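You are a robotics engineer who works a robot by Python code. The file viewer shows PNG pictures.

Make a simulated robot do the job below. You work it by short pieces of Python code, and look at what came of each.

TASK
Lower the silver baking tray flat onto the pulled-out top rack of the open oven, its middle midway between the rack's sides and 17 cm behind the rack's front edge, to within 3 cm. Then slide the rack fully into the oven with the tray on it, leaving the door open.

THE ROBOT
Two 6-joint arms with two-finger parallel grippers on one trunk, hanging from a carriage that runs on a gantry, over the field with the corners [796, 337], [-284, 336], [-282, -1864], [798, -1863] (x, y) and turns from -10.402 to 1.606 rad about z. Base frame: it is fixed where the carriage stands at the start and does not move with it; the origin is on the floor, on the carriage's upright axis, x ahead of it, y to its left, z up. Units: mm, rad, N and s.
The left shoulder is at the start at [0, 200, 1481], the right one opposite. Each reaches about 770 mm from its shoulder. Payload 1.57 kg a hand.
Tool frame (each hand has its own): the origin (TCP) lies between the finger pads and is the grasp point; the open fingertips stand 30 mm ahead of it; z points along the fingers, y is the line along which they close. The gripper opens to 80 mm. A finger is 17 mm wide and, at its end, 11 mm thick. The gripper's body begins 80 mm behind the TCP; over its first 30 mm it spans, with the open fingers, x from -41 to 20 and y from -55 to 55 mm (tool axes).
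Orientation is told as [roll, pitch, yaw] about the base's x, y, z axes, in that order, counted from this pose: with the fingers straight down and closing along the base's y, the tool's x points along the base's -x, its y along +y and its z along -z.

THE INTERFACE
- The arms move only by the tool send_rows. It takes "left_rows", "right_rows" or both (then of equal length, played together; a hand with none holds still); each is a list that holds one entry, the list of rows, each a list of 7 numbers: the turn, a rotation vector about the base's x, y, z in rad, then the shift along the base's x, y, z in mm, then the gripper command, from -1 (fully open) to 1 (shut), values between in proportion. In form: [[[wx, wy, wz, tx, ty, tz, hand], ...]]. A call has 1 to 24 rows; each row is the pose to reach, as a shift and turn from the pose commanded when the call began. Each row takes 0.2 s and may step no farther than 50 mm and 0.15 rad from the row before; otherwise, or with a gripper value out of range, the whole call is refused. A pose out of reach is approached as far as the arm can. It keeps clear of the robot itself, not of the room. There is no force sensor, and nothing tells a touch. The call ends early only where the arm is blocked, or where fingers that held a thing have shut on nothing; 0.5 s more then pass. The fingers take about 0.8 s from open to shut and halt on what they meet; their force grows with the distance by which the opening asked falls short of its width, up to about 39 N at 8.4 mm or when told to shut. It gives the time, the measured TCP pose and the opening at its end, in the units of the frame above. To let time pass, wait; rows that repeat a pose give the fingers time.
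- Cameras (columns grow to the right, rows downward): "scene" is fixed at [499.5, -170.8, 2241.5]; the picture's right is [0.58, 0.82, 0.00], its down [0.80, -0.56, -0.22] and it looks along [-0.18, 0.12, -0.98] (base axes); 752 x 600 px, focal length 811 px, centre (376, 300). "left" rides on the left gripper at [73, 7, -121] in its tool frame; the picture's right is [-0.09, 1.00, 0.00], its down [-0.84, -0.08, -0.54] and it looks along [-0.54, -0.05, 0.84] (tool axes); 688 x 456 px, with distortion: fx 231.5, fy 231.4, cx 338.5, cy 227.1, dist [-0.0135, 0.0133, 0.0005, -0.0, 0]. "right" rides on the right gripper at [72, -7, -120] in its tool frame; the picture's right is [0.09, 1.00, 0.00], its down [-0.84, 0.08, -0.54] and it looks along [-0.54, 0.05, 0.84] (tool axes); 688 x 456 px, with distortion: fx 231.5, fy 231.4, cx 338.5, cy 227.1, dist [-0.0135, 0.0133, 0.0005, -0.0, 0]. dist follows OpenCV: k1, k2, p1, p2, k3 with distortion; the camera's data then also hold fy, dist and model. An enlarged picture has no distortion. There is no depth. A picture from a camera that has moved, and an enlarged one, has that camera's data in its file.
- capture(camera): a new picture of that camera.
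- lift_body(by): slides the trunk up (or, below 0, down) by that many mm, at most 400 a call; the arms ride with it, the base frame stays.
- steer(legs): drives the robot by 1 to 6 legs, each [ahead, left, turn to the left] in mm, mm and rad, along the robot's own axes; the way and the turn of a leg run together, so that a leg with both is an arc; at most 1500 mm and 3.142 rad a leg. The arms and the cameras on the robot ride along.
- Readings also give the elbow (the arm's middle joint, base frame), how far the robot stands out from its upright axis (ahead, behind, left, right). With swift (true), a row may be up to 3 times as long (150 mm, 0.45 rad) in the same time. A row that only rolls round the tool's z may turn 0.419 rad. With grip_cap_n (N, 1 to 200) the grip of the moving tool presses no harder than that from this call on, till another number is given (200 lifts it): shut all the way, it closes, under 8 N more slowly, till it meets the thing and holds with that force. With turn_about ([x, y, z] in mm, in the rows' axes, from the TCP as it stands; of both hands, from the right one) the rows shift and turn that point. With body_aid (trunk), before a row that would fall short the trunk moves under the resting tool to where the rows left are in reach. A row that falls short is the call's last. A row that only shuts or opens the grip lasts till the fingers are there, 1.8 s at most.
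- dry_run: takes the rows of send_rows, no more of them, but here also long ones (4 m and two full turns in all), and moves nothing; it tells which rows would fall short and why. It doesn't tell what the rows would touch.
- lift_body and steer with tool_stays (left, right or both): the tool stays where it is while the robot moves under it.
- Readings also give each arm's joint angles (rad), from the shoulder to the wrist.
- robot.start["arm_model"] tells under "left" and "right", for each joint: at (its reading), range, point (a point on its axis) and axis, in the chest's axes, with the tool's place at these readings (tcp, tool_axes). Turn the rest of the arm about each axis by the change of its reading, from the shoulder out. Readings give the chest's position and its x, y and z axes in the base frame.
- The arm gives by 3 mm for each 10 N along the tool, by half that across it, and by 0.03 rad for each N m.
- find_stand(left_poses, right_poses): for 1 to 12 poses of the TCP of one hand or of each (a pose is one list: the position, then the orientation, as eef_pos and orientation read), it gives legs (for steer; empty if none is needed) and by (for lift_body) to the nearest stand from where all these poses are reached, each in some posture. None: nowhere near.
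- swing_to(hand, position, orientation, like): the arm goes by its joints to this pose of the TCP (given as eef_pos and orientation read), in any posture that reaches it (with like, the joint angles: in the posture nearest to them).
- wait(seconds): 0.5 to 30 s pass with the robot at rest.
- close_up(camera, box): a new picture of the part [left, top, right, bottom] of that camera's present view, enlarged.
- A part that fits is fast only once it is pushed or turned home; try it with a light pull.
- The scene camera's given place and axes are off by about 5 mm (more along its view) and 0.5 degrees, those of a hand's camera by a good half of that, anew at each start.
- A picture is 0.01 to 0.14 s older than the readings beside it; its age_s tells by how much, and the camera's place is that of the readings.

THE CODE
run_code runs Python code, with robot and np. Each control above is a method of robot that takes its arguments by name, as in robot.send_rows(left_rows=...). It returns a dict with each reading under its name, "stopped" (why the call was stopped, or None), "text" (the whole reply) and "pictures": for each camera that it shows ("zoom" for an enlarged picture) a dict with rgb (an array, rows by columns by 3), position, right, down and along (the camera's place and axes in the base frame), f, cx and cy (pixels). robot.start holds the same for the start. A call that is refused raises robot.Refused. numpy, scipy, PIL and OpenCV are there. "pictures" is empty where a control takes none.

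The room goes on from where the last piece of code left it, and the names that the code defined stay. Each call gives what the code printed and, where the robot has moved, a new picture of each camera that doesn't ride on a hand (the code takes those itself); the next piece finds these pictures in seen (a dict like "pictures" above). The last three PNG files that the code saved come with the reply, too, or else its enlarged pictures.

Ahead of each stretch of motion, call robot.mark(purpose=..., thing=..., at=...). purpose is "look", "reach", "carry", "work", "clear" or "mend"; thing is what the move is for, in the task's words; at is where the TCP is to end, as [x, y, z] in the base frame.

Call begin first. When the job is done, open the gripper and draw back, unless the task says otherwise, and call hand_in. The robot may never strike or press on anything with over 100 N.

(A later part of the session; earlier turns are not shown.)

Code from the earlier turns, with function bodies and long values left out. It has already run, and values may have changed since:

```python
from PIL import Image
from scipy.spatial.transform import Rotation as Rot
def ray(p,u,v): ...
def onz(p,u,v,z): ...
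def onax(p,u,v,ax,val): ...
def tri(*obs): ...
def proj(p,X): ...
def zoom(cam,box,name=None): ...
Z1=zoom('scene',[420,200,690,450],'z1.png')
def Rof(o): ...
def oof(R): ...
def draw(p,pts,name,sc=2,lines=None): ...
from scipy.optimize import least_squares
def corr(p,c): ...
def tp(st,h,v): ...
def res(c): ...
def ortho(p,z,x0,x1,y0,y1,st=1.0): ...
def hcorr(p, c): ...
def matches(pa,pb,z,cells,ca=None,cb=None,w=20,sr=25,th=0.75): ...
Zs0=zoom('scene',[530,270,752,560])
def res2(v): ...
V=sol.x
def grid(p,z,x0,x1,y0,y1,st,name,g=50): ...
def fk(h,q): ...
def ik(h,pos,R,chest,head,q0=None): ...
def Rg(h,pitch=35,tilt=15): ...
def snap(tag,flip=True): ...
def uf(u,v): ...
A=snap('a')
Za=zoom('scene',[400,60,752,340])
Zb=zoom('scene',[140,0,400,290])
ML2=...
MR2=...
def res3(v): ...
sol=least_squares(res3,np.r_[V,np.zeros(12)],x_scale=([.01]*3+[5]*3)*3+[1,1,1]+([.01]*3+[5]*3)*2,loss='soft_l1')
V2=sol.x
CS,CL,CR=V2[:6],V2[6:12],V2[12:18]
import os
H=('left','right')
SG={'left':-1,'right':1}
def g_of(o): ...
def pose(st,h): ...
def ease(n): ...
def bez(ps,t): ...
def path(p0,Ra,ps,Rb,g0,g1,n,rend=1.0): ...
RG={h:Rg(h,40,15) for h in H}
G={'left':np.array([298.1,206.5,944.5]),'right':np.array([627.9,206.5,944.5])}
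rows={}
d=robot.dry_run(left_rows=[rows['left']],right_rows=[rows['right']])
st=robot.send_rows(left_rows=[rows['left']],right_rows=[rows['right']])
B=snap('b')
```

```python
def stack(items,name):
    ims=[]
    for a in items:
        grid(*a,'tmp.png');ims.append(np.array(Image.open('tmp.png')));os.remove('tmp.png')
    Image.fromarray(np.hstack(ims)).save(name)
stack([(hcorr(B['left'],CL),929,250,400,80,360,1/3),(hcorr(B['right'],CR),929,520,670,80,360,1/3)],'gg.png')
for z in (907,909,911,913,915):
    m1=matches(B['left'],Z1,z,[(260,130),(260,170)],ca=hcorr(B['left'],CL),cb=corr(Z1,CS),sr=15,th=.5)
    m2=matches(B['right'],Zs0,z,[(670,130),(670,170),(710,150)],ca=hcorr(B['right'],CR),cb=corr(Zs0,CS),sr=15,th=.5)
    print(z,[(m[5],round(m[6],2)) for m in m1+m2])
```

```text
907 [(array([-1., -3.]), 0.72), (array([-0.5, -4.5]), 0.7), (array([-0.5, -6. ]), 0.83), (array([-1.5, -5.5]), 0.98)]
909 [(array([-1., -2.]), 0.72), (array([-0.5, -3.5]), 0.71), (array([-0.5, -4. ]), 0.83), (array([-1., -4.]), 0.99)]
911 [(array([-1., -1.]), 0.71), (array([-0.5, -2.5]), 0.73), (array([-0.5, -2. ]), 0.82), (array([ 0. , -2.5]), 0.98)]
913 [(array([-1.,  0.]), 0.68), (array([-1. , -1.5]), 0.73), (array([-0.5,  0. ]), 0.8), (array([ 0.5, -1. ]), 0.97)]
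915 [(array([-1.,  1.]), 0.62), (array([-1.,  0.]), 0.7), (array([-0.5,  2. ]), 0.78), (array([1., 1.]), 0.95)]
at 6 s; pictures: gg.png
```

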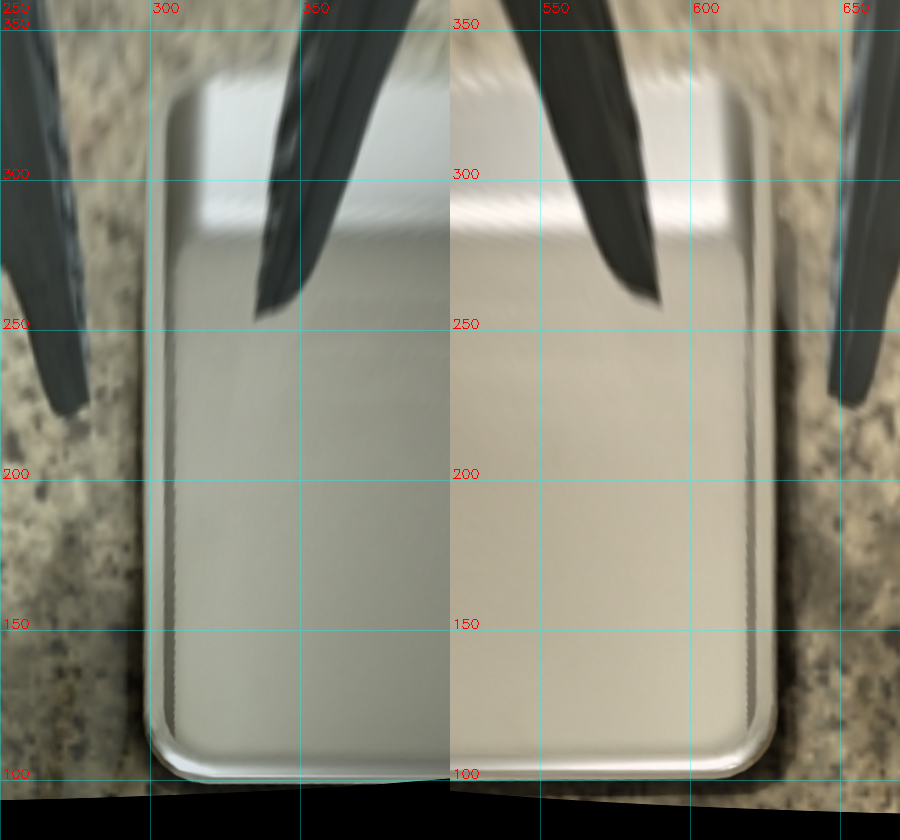

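```python
G={'left':np.array([297.7,206.5,945.]),'right':np.array([628.7,206.5,945.])}
rows={}
for h in H:
    p0,Ra=pose(st,h)
    rows[h]=path(p0,RG[h],[G[h]],RG[h],g_of(36),g_of(20),5)
    rows[h].append(rows[h][-1][:6]+[1.0])
robot.mark(purpose='reach',thing='silver baking tray',at=list(map(float,G['left'])))
st=robot.send_rows(left_rows=[rows['left']],right_rows=[rows['right']]);print(st['text'])
C=snap('c');stC=st
```

```text
clock: 8.6
left_eef_pos: [297.3, 205.2, 945.6]
left_orientation: [-0.334, -0.671, 1.783]
left_opening: 8.7
left_joint angles: [0.04, 0.34, 0.0, 0.963, 0.374, -0.625, -0.159]
left_elbow: [260.3, -158.8, 1206.4]
right_eef_pos: [630.4, 207.0, 945.7]
right_orientation: [0.342, -0.67, 1.351]
right_opening: 8.9
right_joint angles: [0.024, 0.374, 0.0, 0.911, 0.4, -0.613, -0.187]
right_elbow: [667.0, -153.3, 1210.8]
left joints allow a turn about the tool's z of: [2.793, -3.142]
right joints allow a turn about the tool's z of: [3.142, -2.793]
trunk travel left (down, up): [-560.0, 76.0]
robot x, y, heading: [463.9, -293.9, 1.562]
stands out: [527.0, 94.0, 265.0, 264.0]
chest position: [461.2, -292.5, 1479.6]
chest axes: [[0.0128, 0.9999, 0.0], [-0.9999, 0.0128, 0.0], [0.0, 0.0, 1.0]]
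at 9 s; pictures: scene, left_c.png, right_c.png
```

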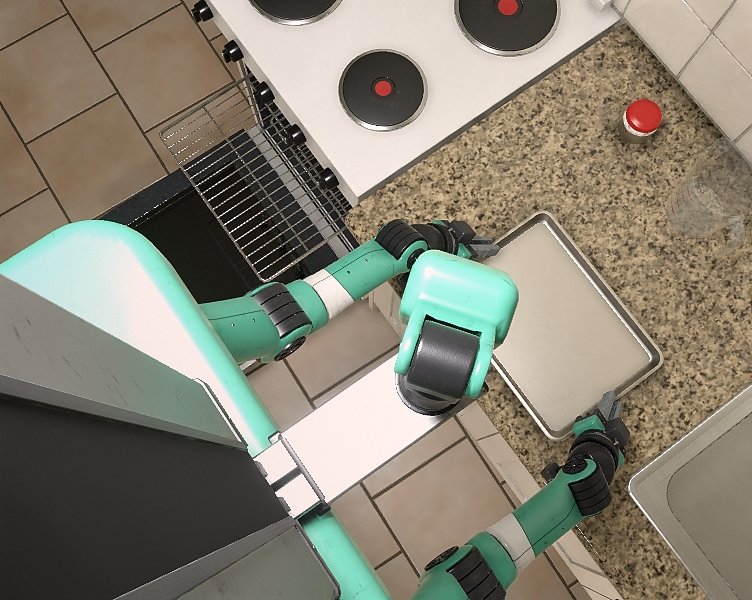

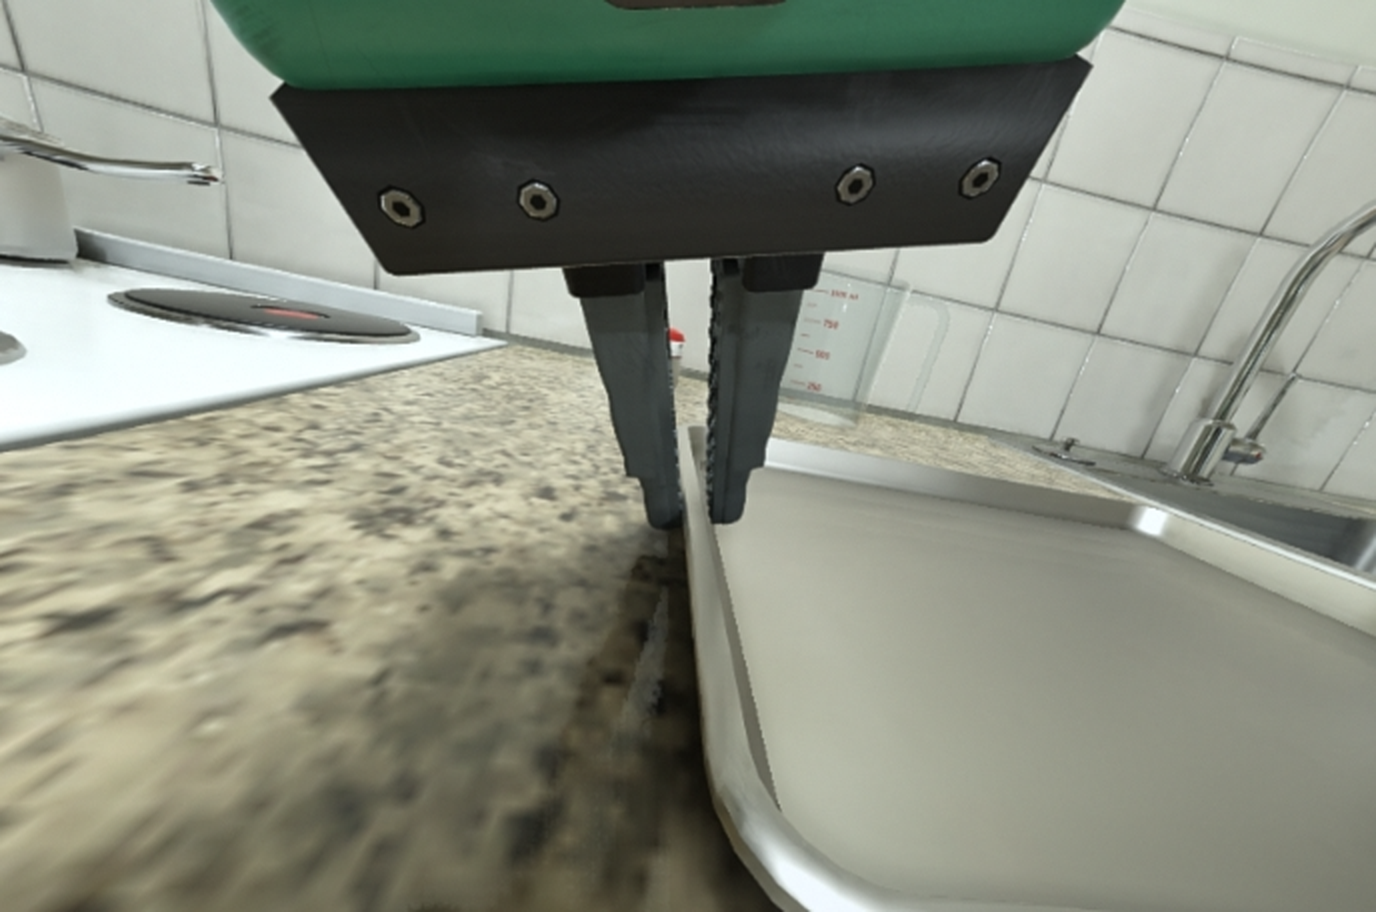

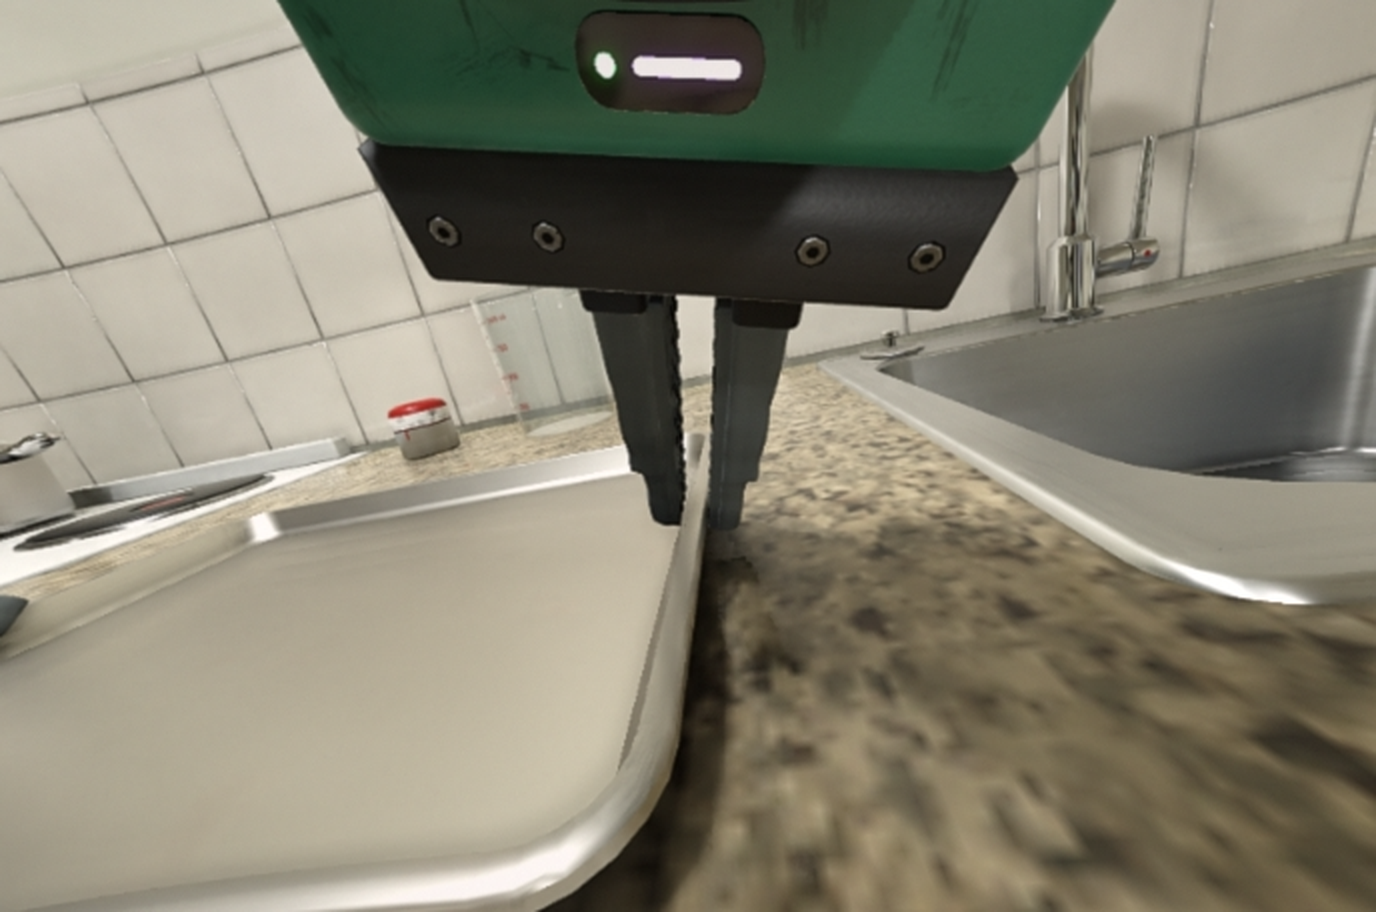

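```python
I3=np.eye(3);O=np.zeros(3)
rw=path(O,I3,[[0,0,36],[0,-30,36],[0,-120,36]],I3,1,1,9)
print(robot.dry_run(left_rows=[rw],right_rows=[rw])['text'])
robot.mark(purpose='carry',thing='silver baking tray',at=[297,85,981])
st=robot.send_rows(left_rows=[rw],right_rows=[rw]);print(st['text'])
D=snap('d')
```

```text
every row is in reach
clock: 10.9
left_eef_pos: [296.8, 83.1, 981.6]
left_orientation: [-0.338, -0.668, 1.785]
left_opening: 8.7
left_joint angles: [0.052, -0.127, 0.0, 1.723, 0.286, -0.908, -0.037]
left_elbow: [262.0, -295.2, 1174.6]
right_eef_pos: [629.6, 85.9, 982.6]
right_orientation: [0.345, -0.668, 1.349]
right_opening: 8.9
right_joint angles: [0.045, -0.101, 0.0, 1.696, 0.305, -0.913, -0.058]
right_elbow: [660.6, -295.3, 1176.0]
left joints allow a turn about the tool's z of: [2.967, -2.967]
right joints allow a turn about the tool's z of: [2.967, -2.967]
trunk travel left (down, up): [-560.0, 76.0]
robot x, y, heading: [463.9, -293.8, 1.562]
stands out: [407.0, 94.0, 266.0, 265.0]
chest position: [461.2, -292.7, 1479.6]
chest axes: [[0.0127, 0.9999, -0.0003], [-0.9999, 0.0127, 0.0], [0.0, 0.0003, 1.0]]
at 11 s; pictures: scene, left_d.png, right_d.png
```

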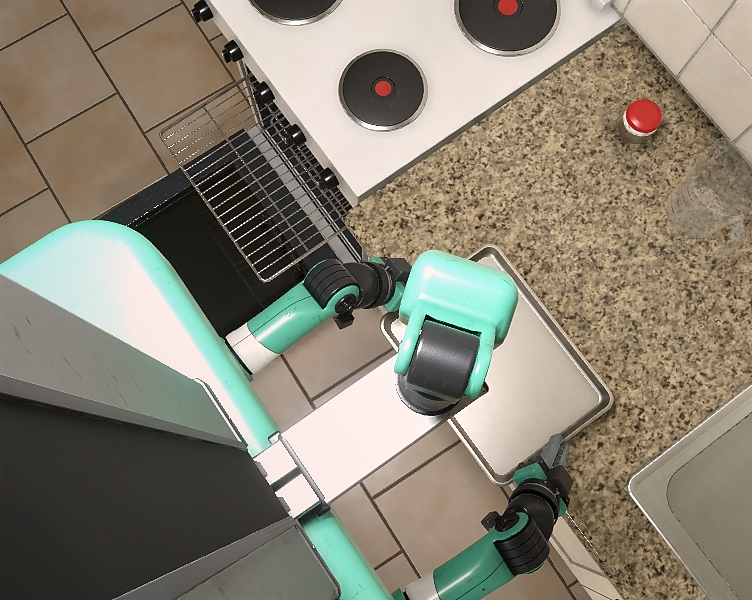

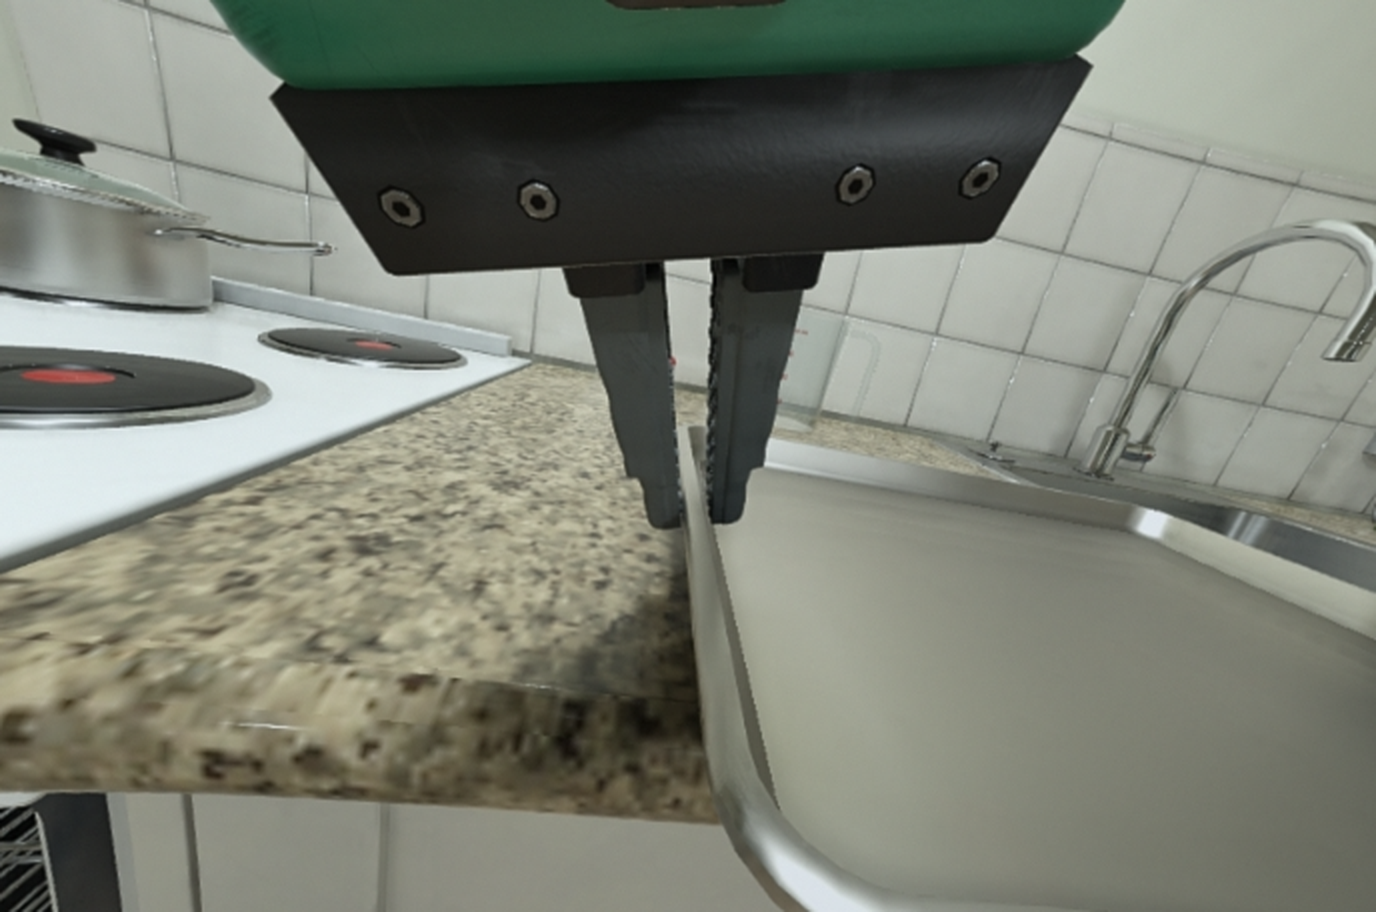

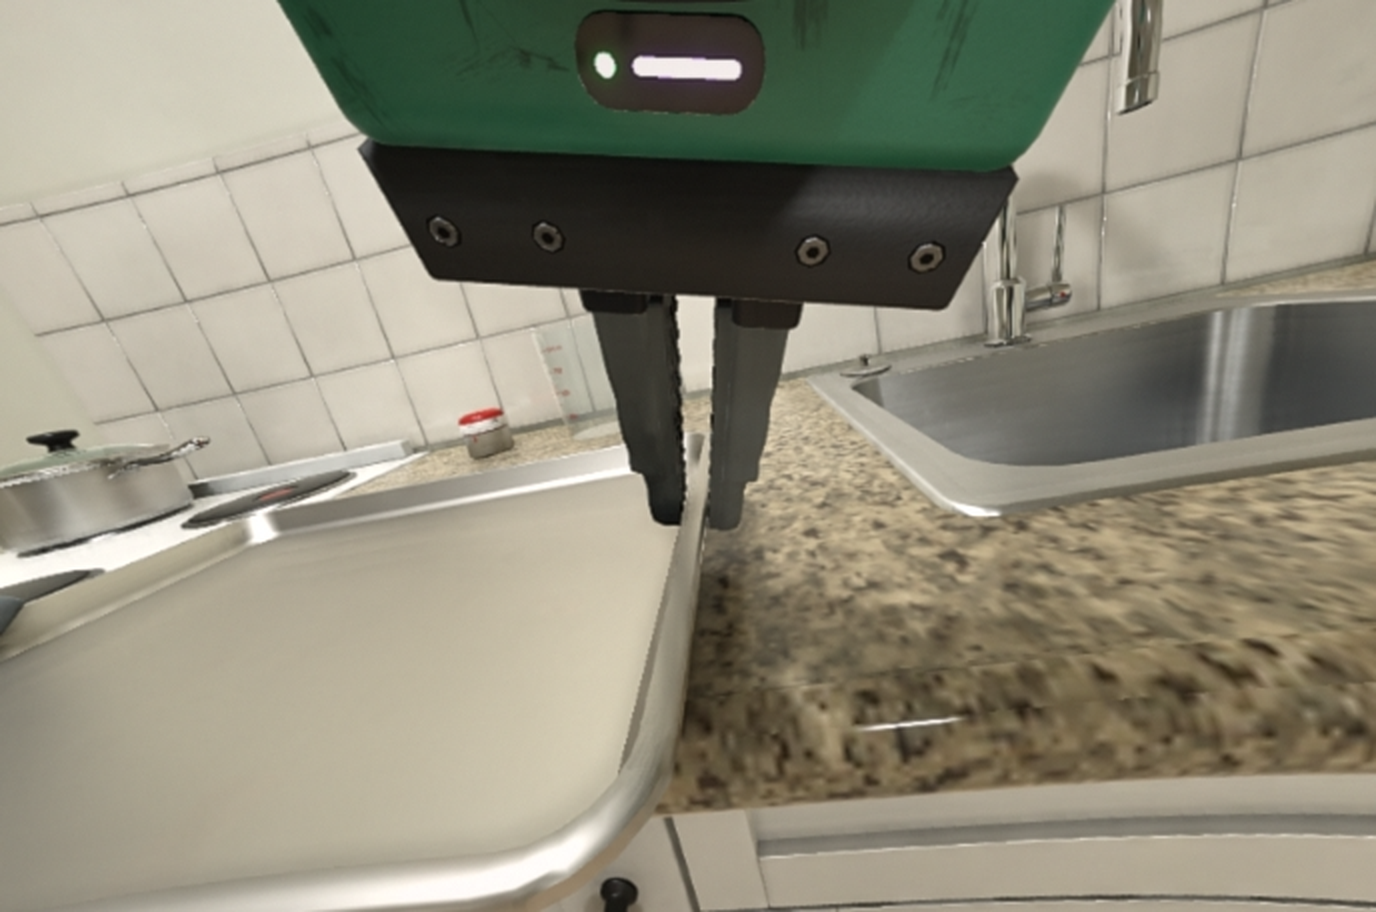

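```python
def line_y(obs):
    # a line along y: intersect the rays in the x-z plane
    A_=[];b=[]
    for p,u,v in obs:
        o,d=ray(p,u,v);n=np.array([-d[2],d[0]]);n/=np.linalg.norm(n);A_.append(n);b.append(n@o[[0,2]])
    x=np.linalg.lstsq(np.array(A_),np.array(b),rcond=None)[0];return x,np.array(A_)@x-b
zb=corr(Zb,CS)
print(line_y([(hcorr(A['left'],CL),*uf(322,906)),(hcorr(C['left'],CL),*uf(2,444)),(hcorr(D['left'],CL),*uf(2,560)),(zb,1300/2,688/2)]))
for z in (920,930): print(z,onz(zb,1114/2,812/2,z))
for y in (84,88): print('knobs',[onax(zb,u/2,v/2,1,y) for u,v in [(1018,731),(884,552),(752,373),(622,201),(497,33)]])
for z in (870,885,900): print('knob tip',onz(zb,950/2,748/2,z),onz(zb,554/2,215/2,z))
```

```text
(array([ 95.834, 907.304]), array([-1.122,  0.435,  0.213,  0.581]))
920 [ 98.385  89.946 920.   ]
930 [101.358  87.996 930.   ]
knobs [array([ 35.203,  84.   , 887.357]), array([-65.776,  84.   , 886.456]), array([-166.921,   84.   ,  889.362]), array([-270.214,   84.   ,  886.098]), array([-370.943,   84.   ,  886.709])]
knobs [array([ 27.957,  88.   , 865.837]), array([-74.626,  88.   , 864.921]), array([-177.378,   88.   ,  867.873]), array([-282.311,   88.   ,  864.557]), array([-384.641,   88.   ,  865.178])]
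knob tip [ 18.695  58.846 870.   ] [-291.1     58.411  870.   ]
knob tip [ 23.862  56.368 885.   ] [-282.546   55.938  885.   ]
knob tip [ 29.029  53.89  900.   ] [-273.992   53.465  900.   ]
at 11 s; pictures: none, as the robot has not moved
```

```python
robot.mark(purpose='carry',thing='silver baking tray',at=[-344,-118,982])
st=robot.steer(legs=[[-207,639,0]]);print(st['text'])
E=snap('e')
```

```text
clock: 14.6
left_eef_pos: [-339.6, -112.5, 981.3]
left_orientation: [-0.338, -0.668, 1.785]
left_opening: 8.7
left_joint angles: [0.052, -0.127, 0.0, 1.724, 0.284, -0.908, -0.033]
left_elbow: [-375.7, -491.8, 1176.9]
right_eef_pos: [-6.6, -109.6, 982.0]
right_orientation: [0.343, -0.665, 1.348]
right_opening: 8.9
right_joint angles: [0.045, -0.099, 0.0, 1.695, 0.307, -0.915, -0.059]
right_elbow: [21.5, -489.2, 1177.2]
trunk travel left (down, up): [-560.0, 76.0]
robot x, y, heading: [-177.0, -488.4, 1.555]
stands out: [408.0, 94.0, 266.0, 266.0]
chest position: [-175.0, -490.5, 1479.7]
chest axes: [[0.0159, 0.9999, -0.0002], [-0.9999, 0.0159, -0.0001], [-0.0001, 0.0002, 1.0]]
at 15 s; pictures: scene, left_e.png, right_e.png
```

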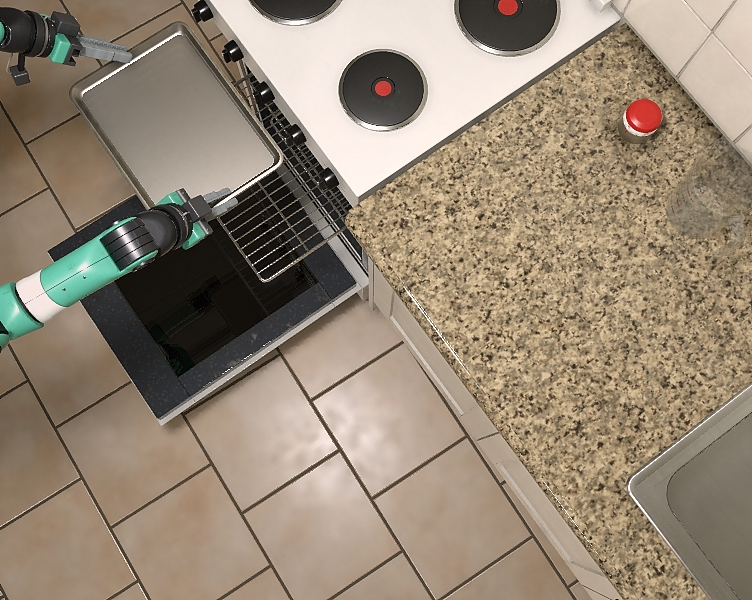

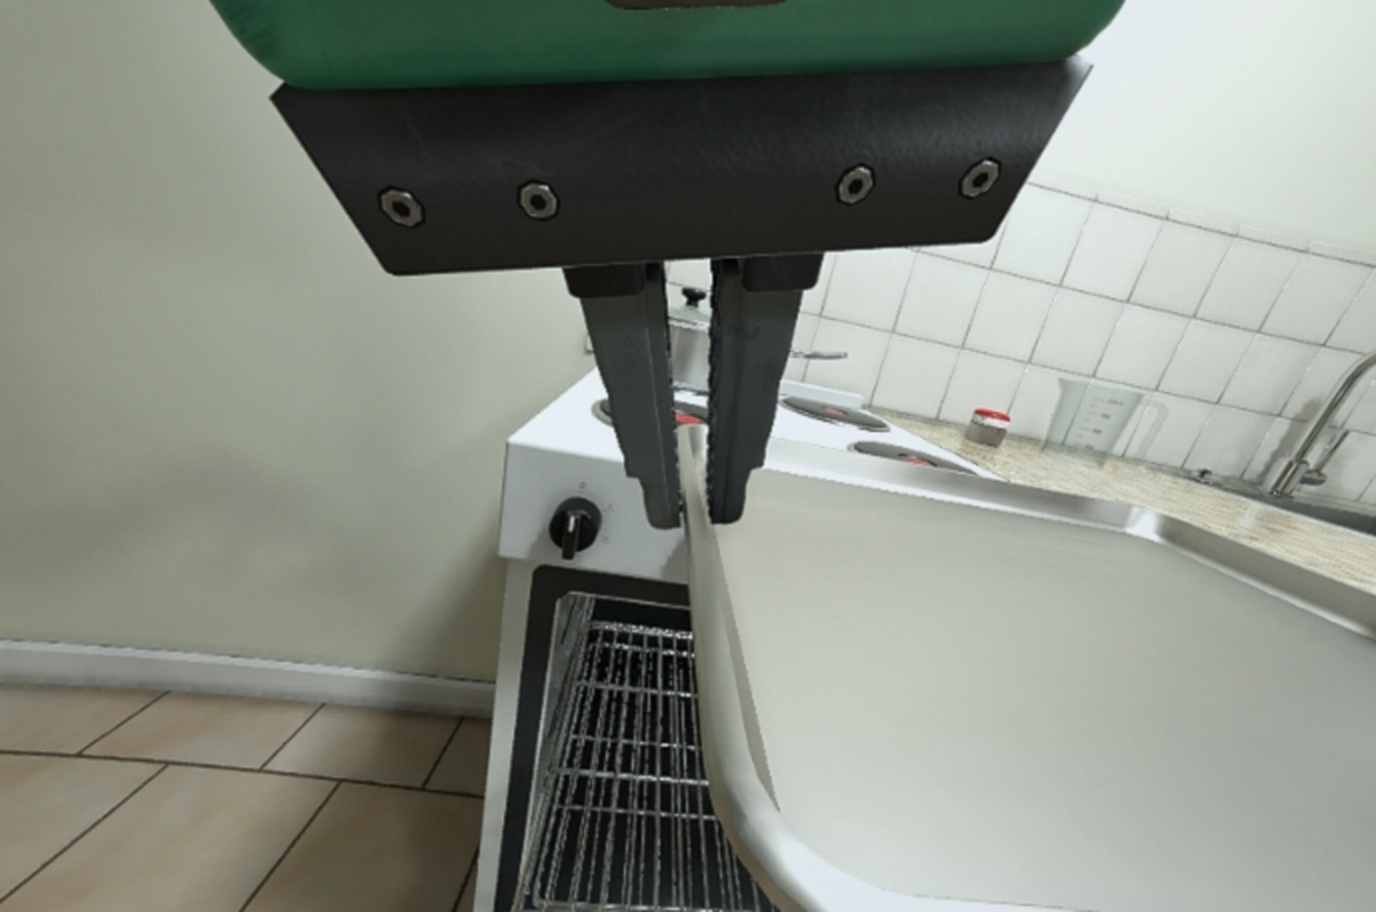

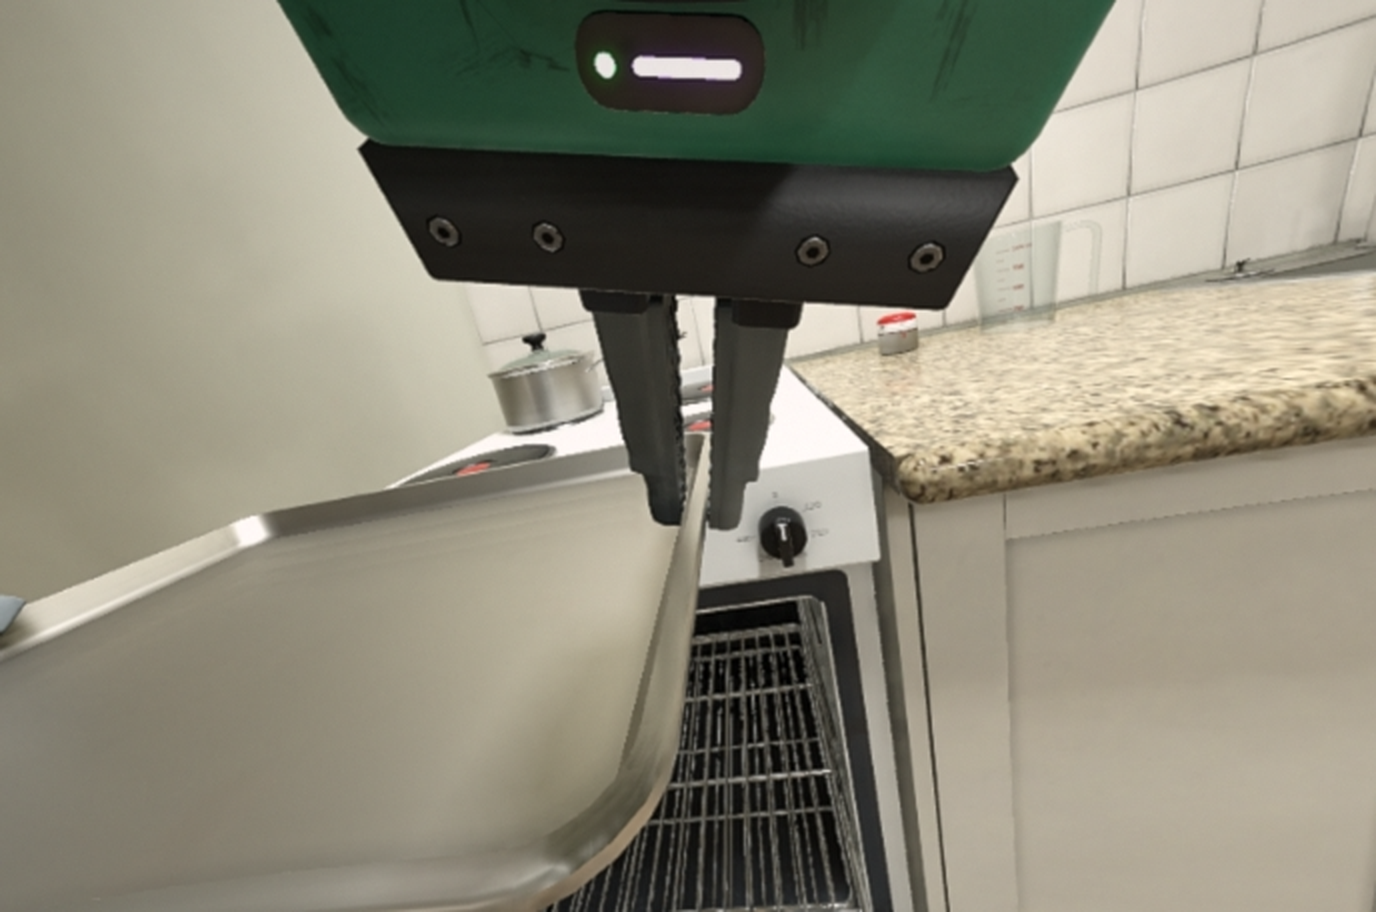

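```python
el,er=hcorr(E['left'],CL),hcorr(E['right'],CR)
print('bar1 L',tri((el,*uf(537,903)),(zb,472/2,440/2)))
print('bar1 R',tri((er,*uf(848,907)),(zb,912/2,1040/2)))
print('bar2 L',tri((el,*uf(553,772)),(zb,655/2,325/2)))
print('knob L',tri((el,*uf(574,518)),(zb,430/2,54/2)),'knob R',tri((er,*uf(783,527)),(zb,950/2,748/2)))
print('stove corner',tri((er,*uf(866,447)),(zb,1114/2,812/2)))
sc=corr(seen['scene'],CS)
print('tray far rim',onz(sc,200,44,965),onz(sc,275,141,965))
zl=zoom('left',[300,0,460,190]);zr=zoom('right',[230,0,400,190])
Image.fromarray(zl['rgb']).resize((1376,904),Image.LANCZOS).rotate(180).save('z1.png')
Image.fromarray(zr['rgb']).resize((1376,904),Image.LANCZOS).rotate(180).save('z2.png')
```

```text
bar1 L (array([-370.6,   -2.1,  581.9]), [0.2, 0.2])
bar1 R (array([ 24. ,   6.8, 548.9]), [5.7, 5.7])
bar2 L (array([-383.3,  119.1,  557.3]), [0.8, 0.8])
knob L (array([-389.5,   56.4,  874.3]), [1.7, 1.7]) knob R (array([ 20.7,  58.2, 872. ]), [1.3, 1.3])
stove corner (array([ 94.3,  92.4, 908.6]), [0.7, 0.7])
tray far rim [-271.63    19.888  965.   ] [-48.422  24.809 965.   ]
at 15 s; pictures: z1.png, z2.png
```

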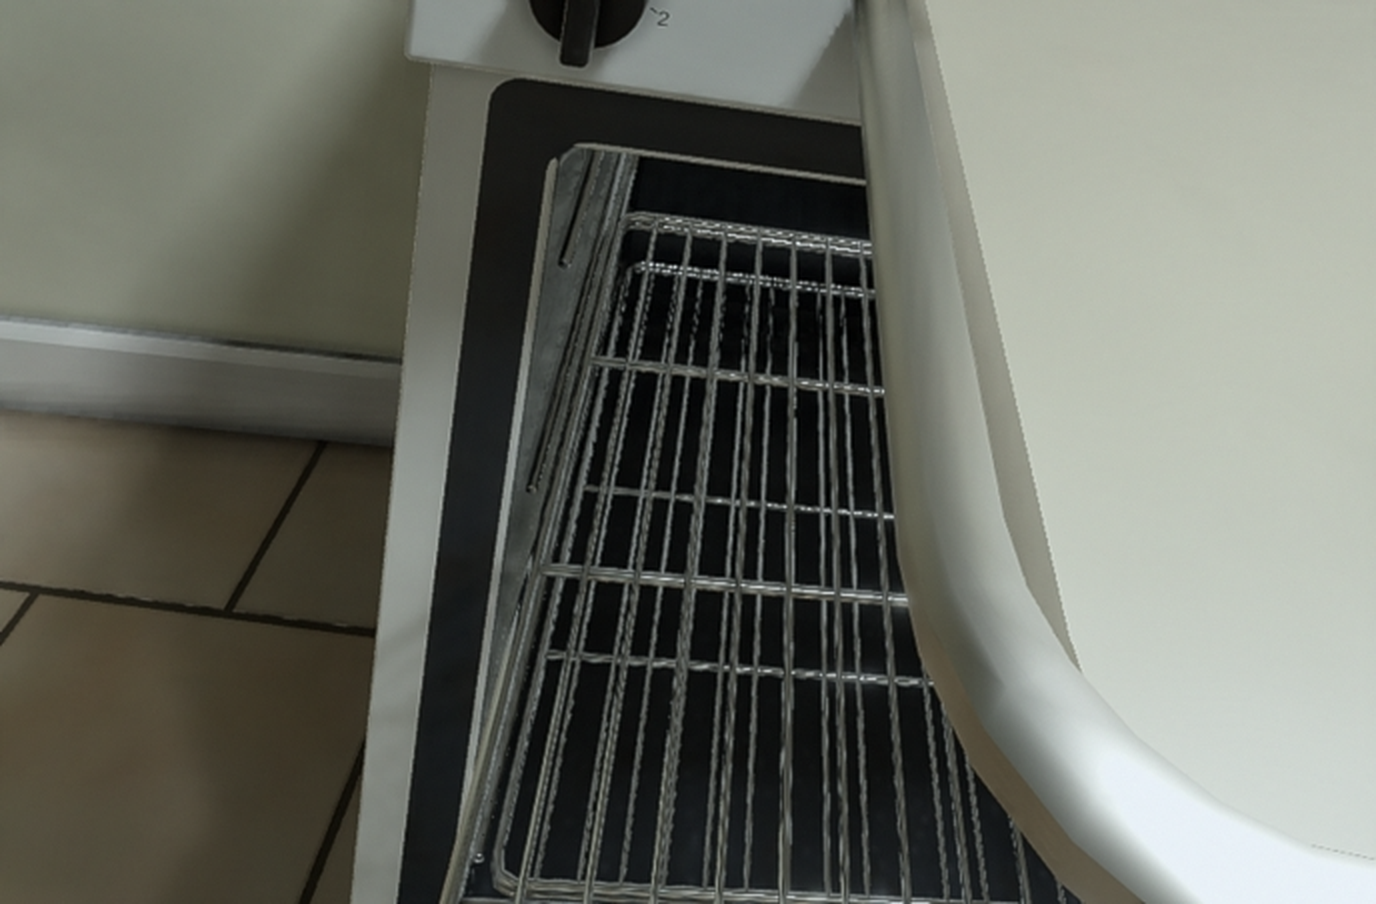

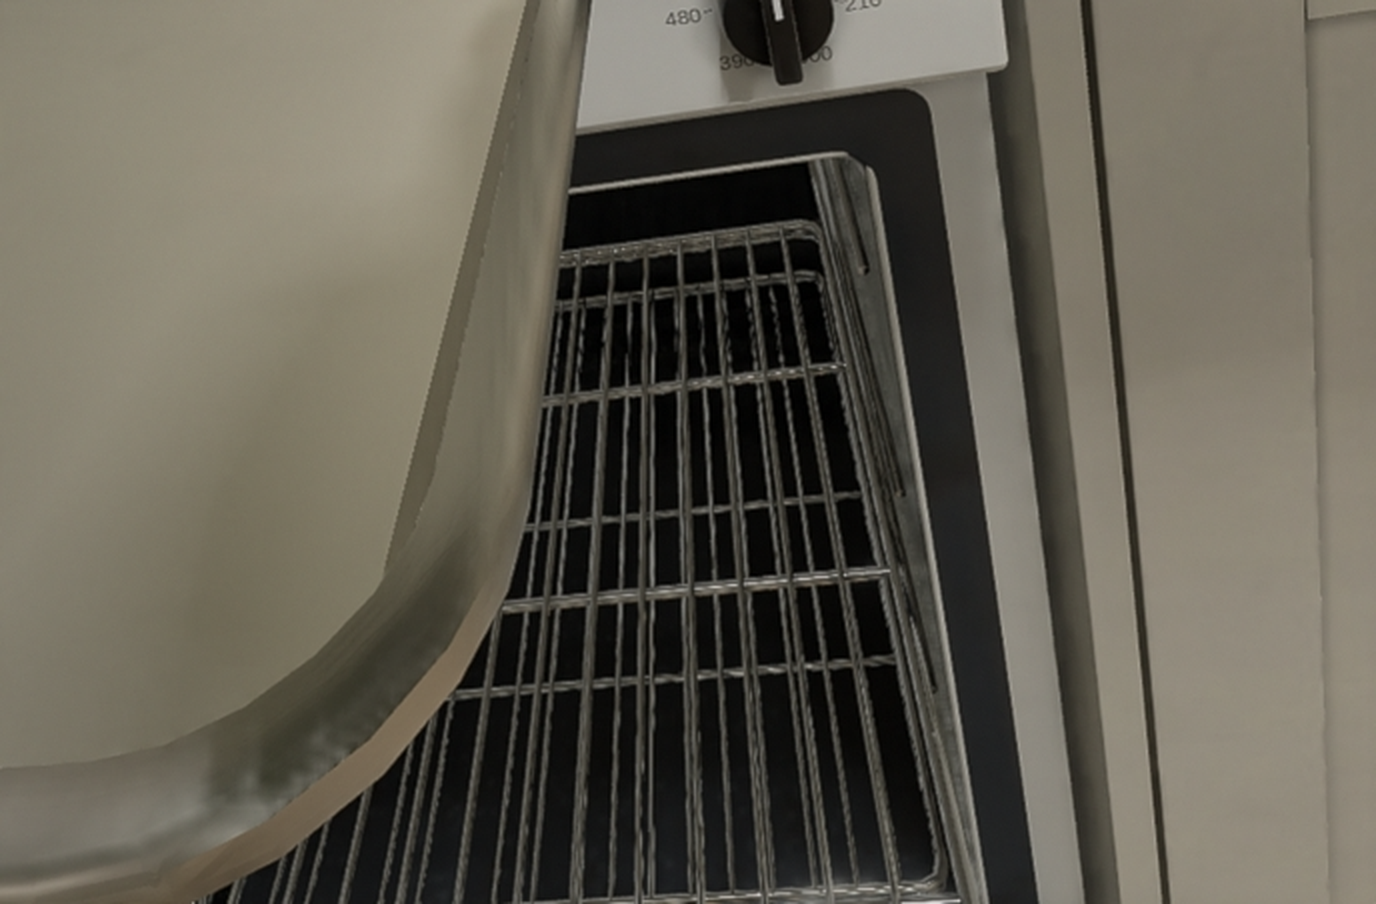

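```python
def line_x(obs):
    A_=[];b=[]
    for p,u,v in obs:
        o,d=ray(p,u,v);n=np.array([-d[2],d[1]]);n/=np.linalg.norm(n);A_.append(n);b.append(n@o[[1,2]])
    x=np.linalg.lstsq(np.array(A_),np.array(b),rcond=None)[0];return x,np.array(A_)@x-b
zlE,zrE=hcorr(zl,CL),hcorr(zr,CR)
print('bar2',tri((zlE,*uf(541,570)),(zb,655/2,325/2)),line_x([(zrE,*uf(860,575)),(zb,655/2,325/2)]))
print('bar1',line_x([(zlE,*uf(600,903)),(zb,472/2,440/2)]),line_x([(zrE,*uf(850,902)),(zb,912/2,1040/2)]))
for z in (550,557):
    print(z,'bar2',onz(zlE,*uf(541,570),z),onz(zrE,*uf(892,573),z),'bar3',onz(zlE,*uf(593,362),z),onz(zrE,*uf(845,368),z),'back',onz(zlE,*uf(750,240),z))
    print('  front',onz(zb,296/2,556/2,z),onz(zb,500/2,852/2,z),onz(zb,720/2,1164/2,z),'bar1',onz(zb,472/2,440/2,z),onz(zb,912/2,1040/2,z))
print('opening top',onax(zlE,*uf(700,160),1,130),onax(zrE,*uf(700,172),1,130),'sides',onax(zlE,*uf(515,480),1,130),onax(zrE,*uf(918,480),1,130))
```

```text
bar2 (array([-382.5,  119.3,  562.4]), [2.6, 2.6]) (array([117.365, 564.783]), array([0., 0.]))
bar1 (array([ -1.56 , 577.881]), array([0., 0.])) (array([  1.915, 566.11 ]), array([-0., -0.]))
550 bar2 [-385.244  131.452  550.   ] [ 29.057 128.832 550.   ] bar3 [-384.685  252.639  550.   ] [ 27.062 248.803 550.   ] back [-303.961  370.595  550.   ]
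  front [-385.532 -112.699  550.   ] [-181.639 -114.989  550.   ] [  26.532 -115.216  550.   ] bar1 [-387.314    1.226  550.   ] [ 29.443   3.546 550.   ]
557 bar2 [-384.783  125.9    557.   ] [ 28.856 123.241 557.   ] bar3 [-384.233  245.295  557.   ] [ 26.891 241.44  557.   ] back [-304.702  361.507  557.   ]
  front [-381.904 -112.927  557.   ] [-178.855 -115.207  557.   ] [  28.455 -115.434  557.   ] bar1 [-383.68     0.526  557.   ] [ 31.353   2.837 557.   ]
opening top [-348.873  130.     768.738] [-18.529 130.    765.856] sides [-401.607  130.     600.881] [ 46.696 130.    599.769]
at 15 s; pictures: none, as the robot has not moved
```

```python
robot.mark(purpose='carry',thing='silver baking tray',at=[-340,-112,634])
st=robot.lift_body(by=-347);print(st['text'])
F=snap('f');stF=st
```

```text
clock: 19.5
left_eef_pos: [-340.1, -111.6, 634.7]
left_orientation: [-0.338, -0.667, 1.79]
left_opening: 8.7
left_joint angles: [0.056, -0.126, 0.0, 1.728, 0.29, -0.915, -0.037]
left_elbow: [-375.2, -493.7, 830.5]
right_eef_pos: [-7.6, -111.0, 633.4]
right_orientation: [0.351, -0.665, 1.341]
right_opening: 8.9
right_joint angles: [0.049, -0.101, 0.0, 1.698, 0.314, -0.916, -0.061]
right_elbow: [26.0, -492.8, 826.7]
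trunk travel left (down, up): [-213.0, 423.0]
robot x, y, heading: [-177.3, -488.5, 1.555]
stands out: [408.0, 94.0, 266.0, 266.0]
chest position: [-176.8, -489.4, 1133.4]
chest axes: [[0.0158, 0.9999, -0.0002], [-0.9999, 0.0158, 0.0], [0.0, 0.0002, 1.0]]
at 19 s; pictures: scene, left_f.png, right_f.png
```

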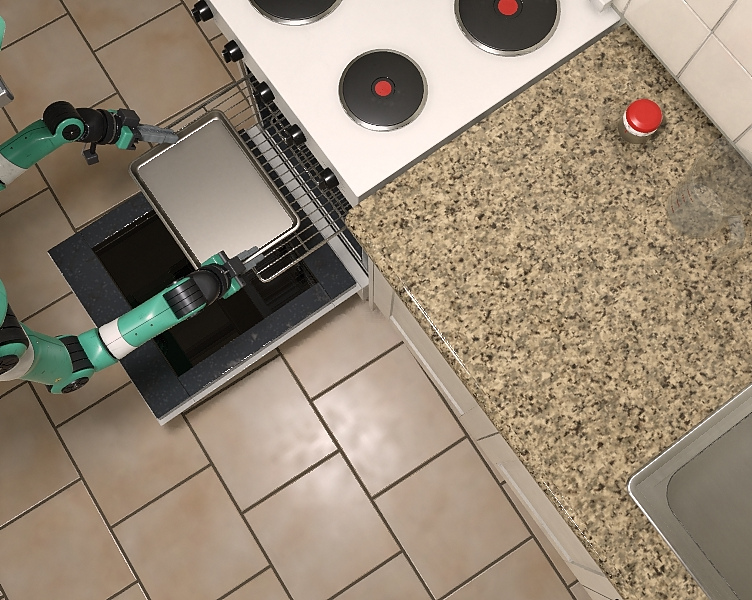

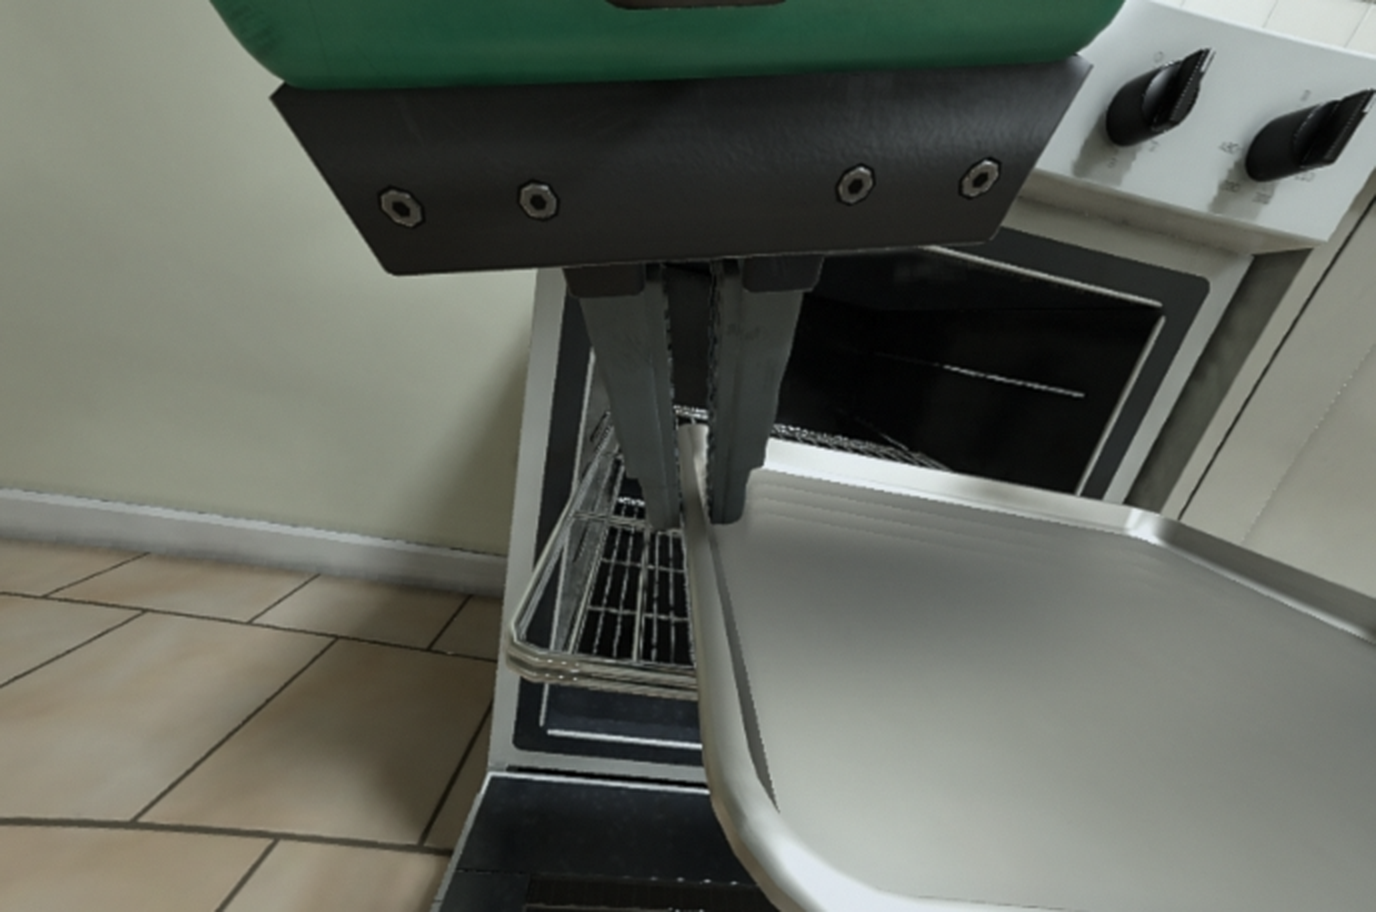

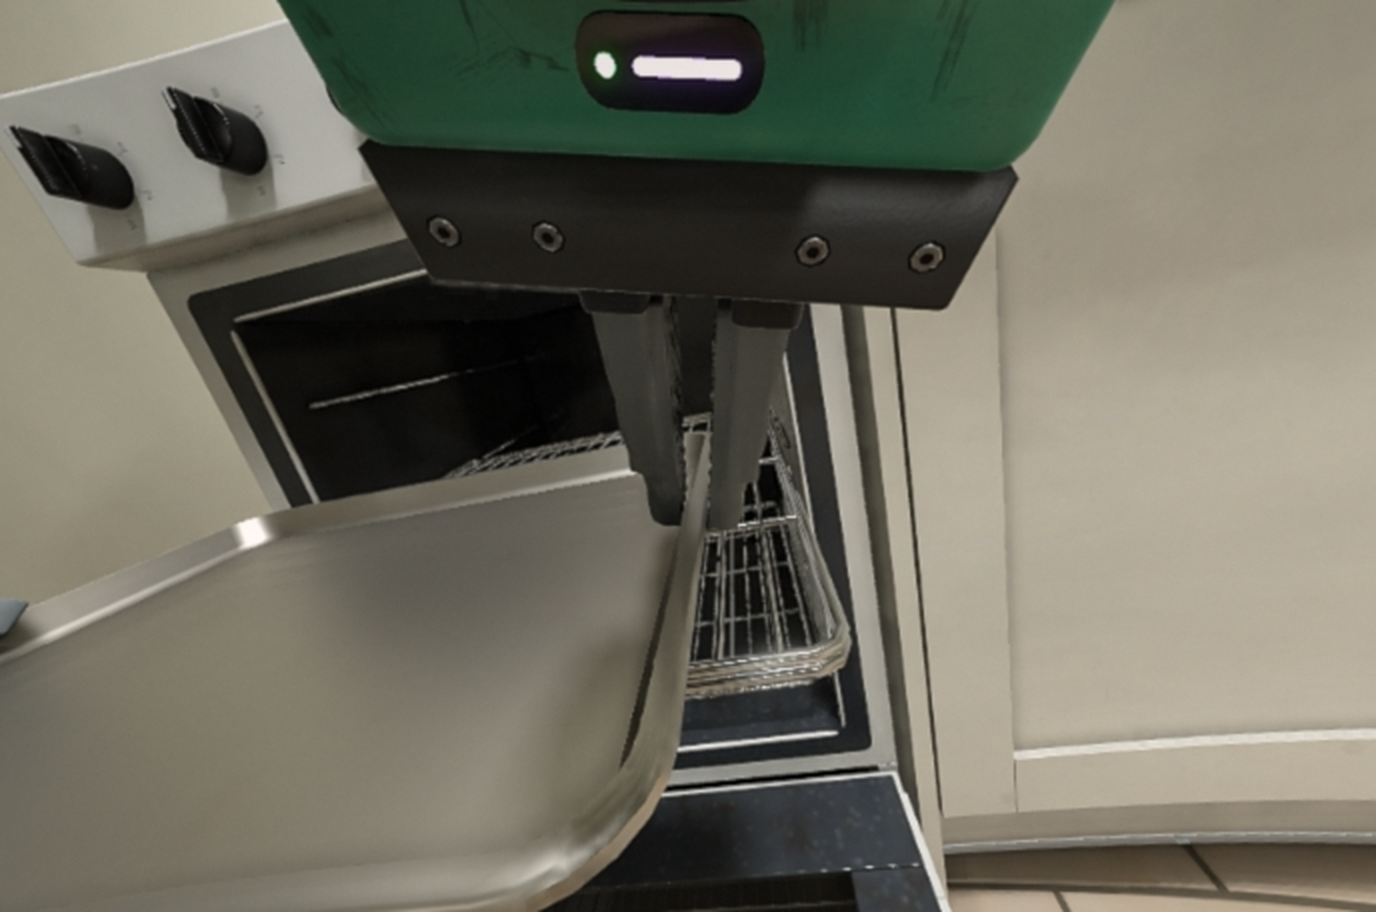

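```python
zl=zoom('left',[320,95,450,215]);zr=zoom('right',[240,95,370,215])
Image.fromarray(zl['rgb']).resize((1376,904),Image.LANCZOS).rotate(180).save('z1.png')
Image.fromarray(zr['rgb']).resize((1376,904),Image.LANCZOS).rotate(180).save('z2.png')
zlF,zrF=hcorr(zl,CL),hcorr(zr,CR)
ZF=zoom('scene',[100,60,380,310])
grid(corr(ZF,CS),618,-420,100,-260,130,.4,'g4.png')
```

```text
at 19 s; pictures: z1.png, z2.png, g4.png
```

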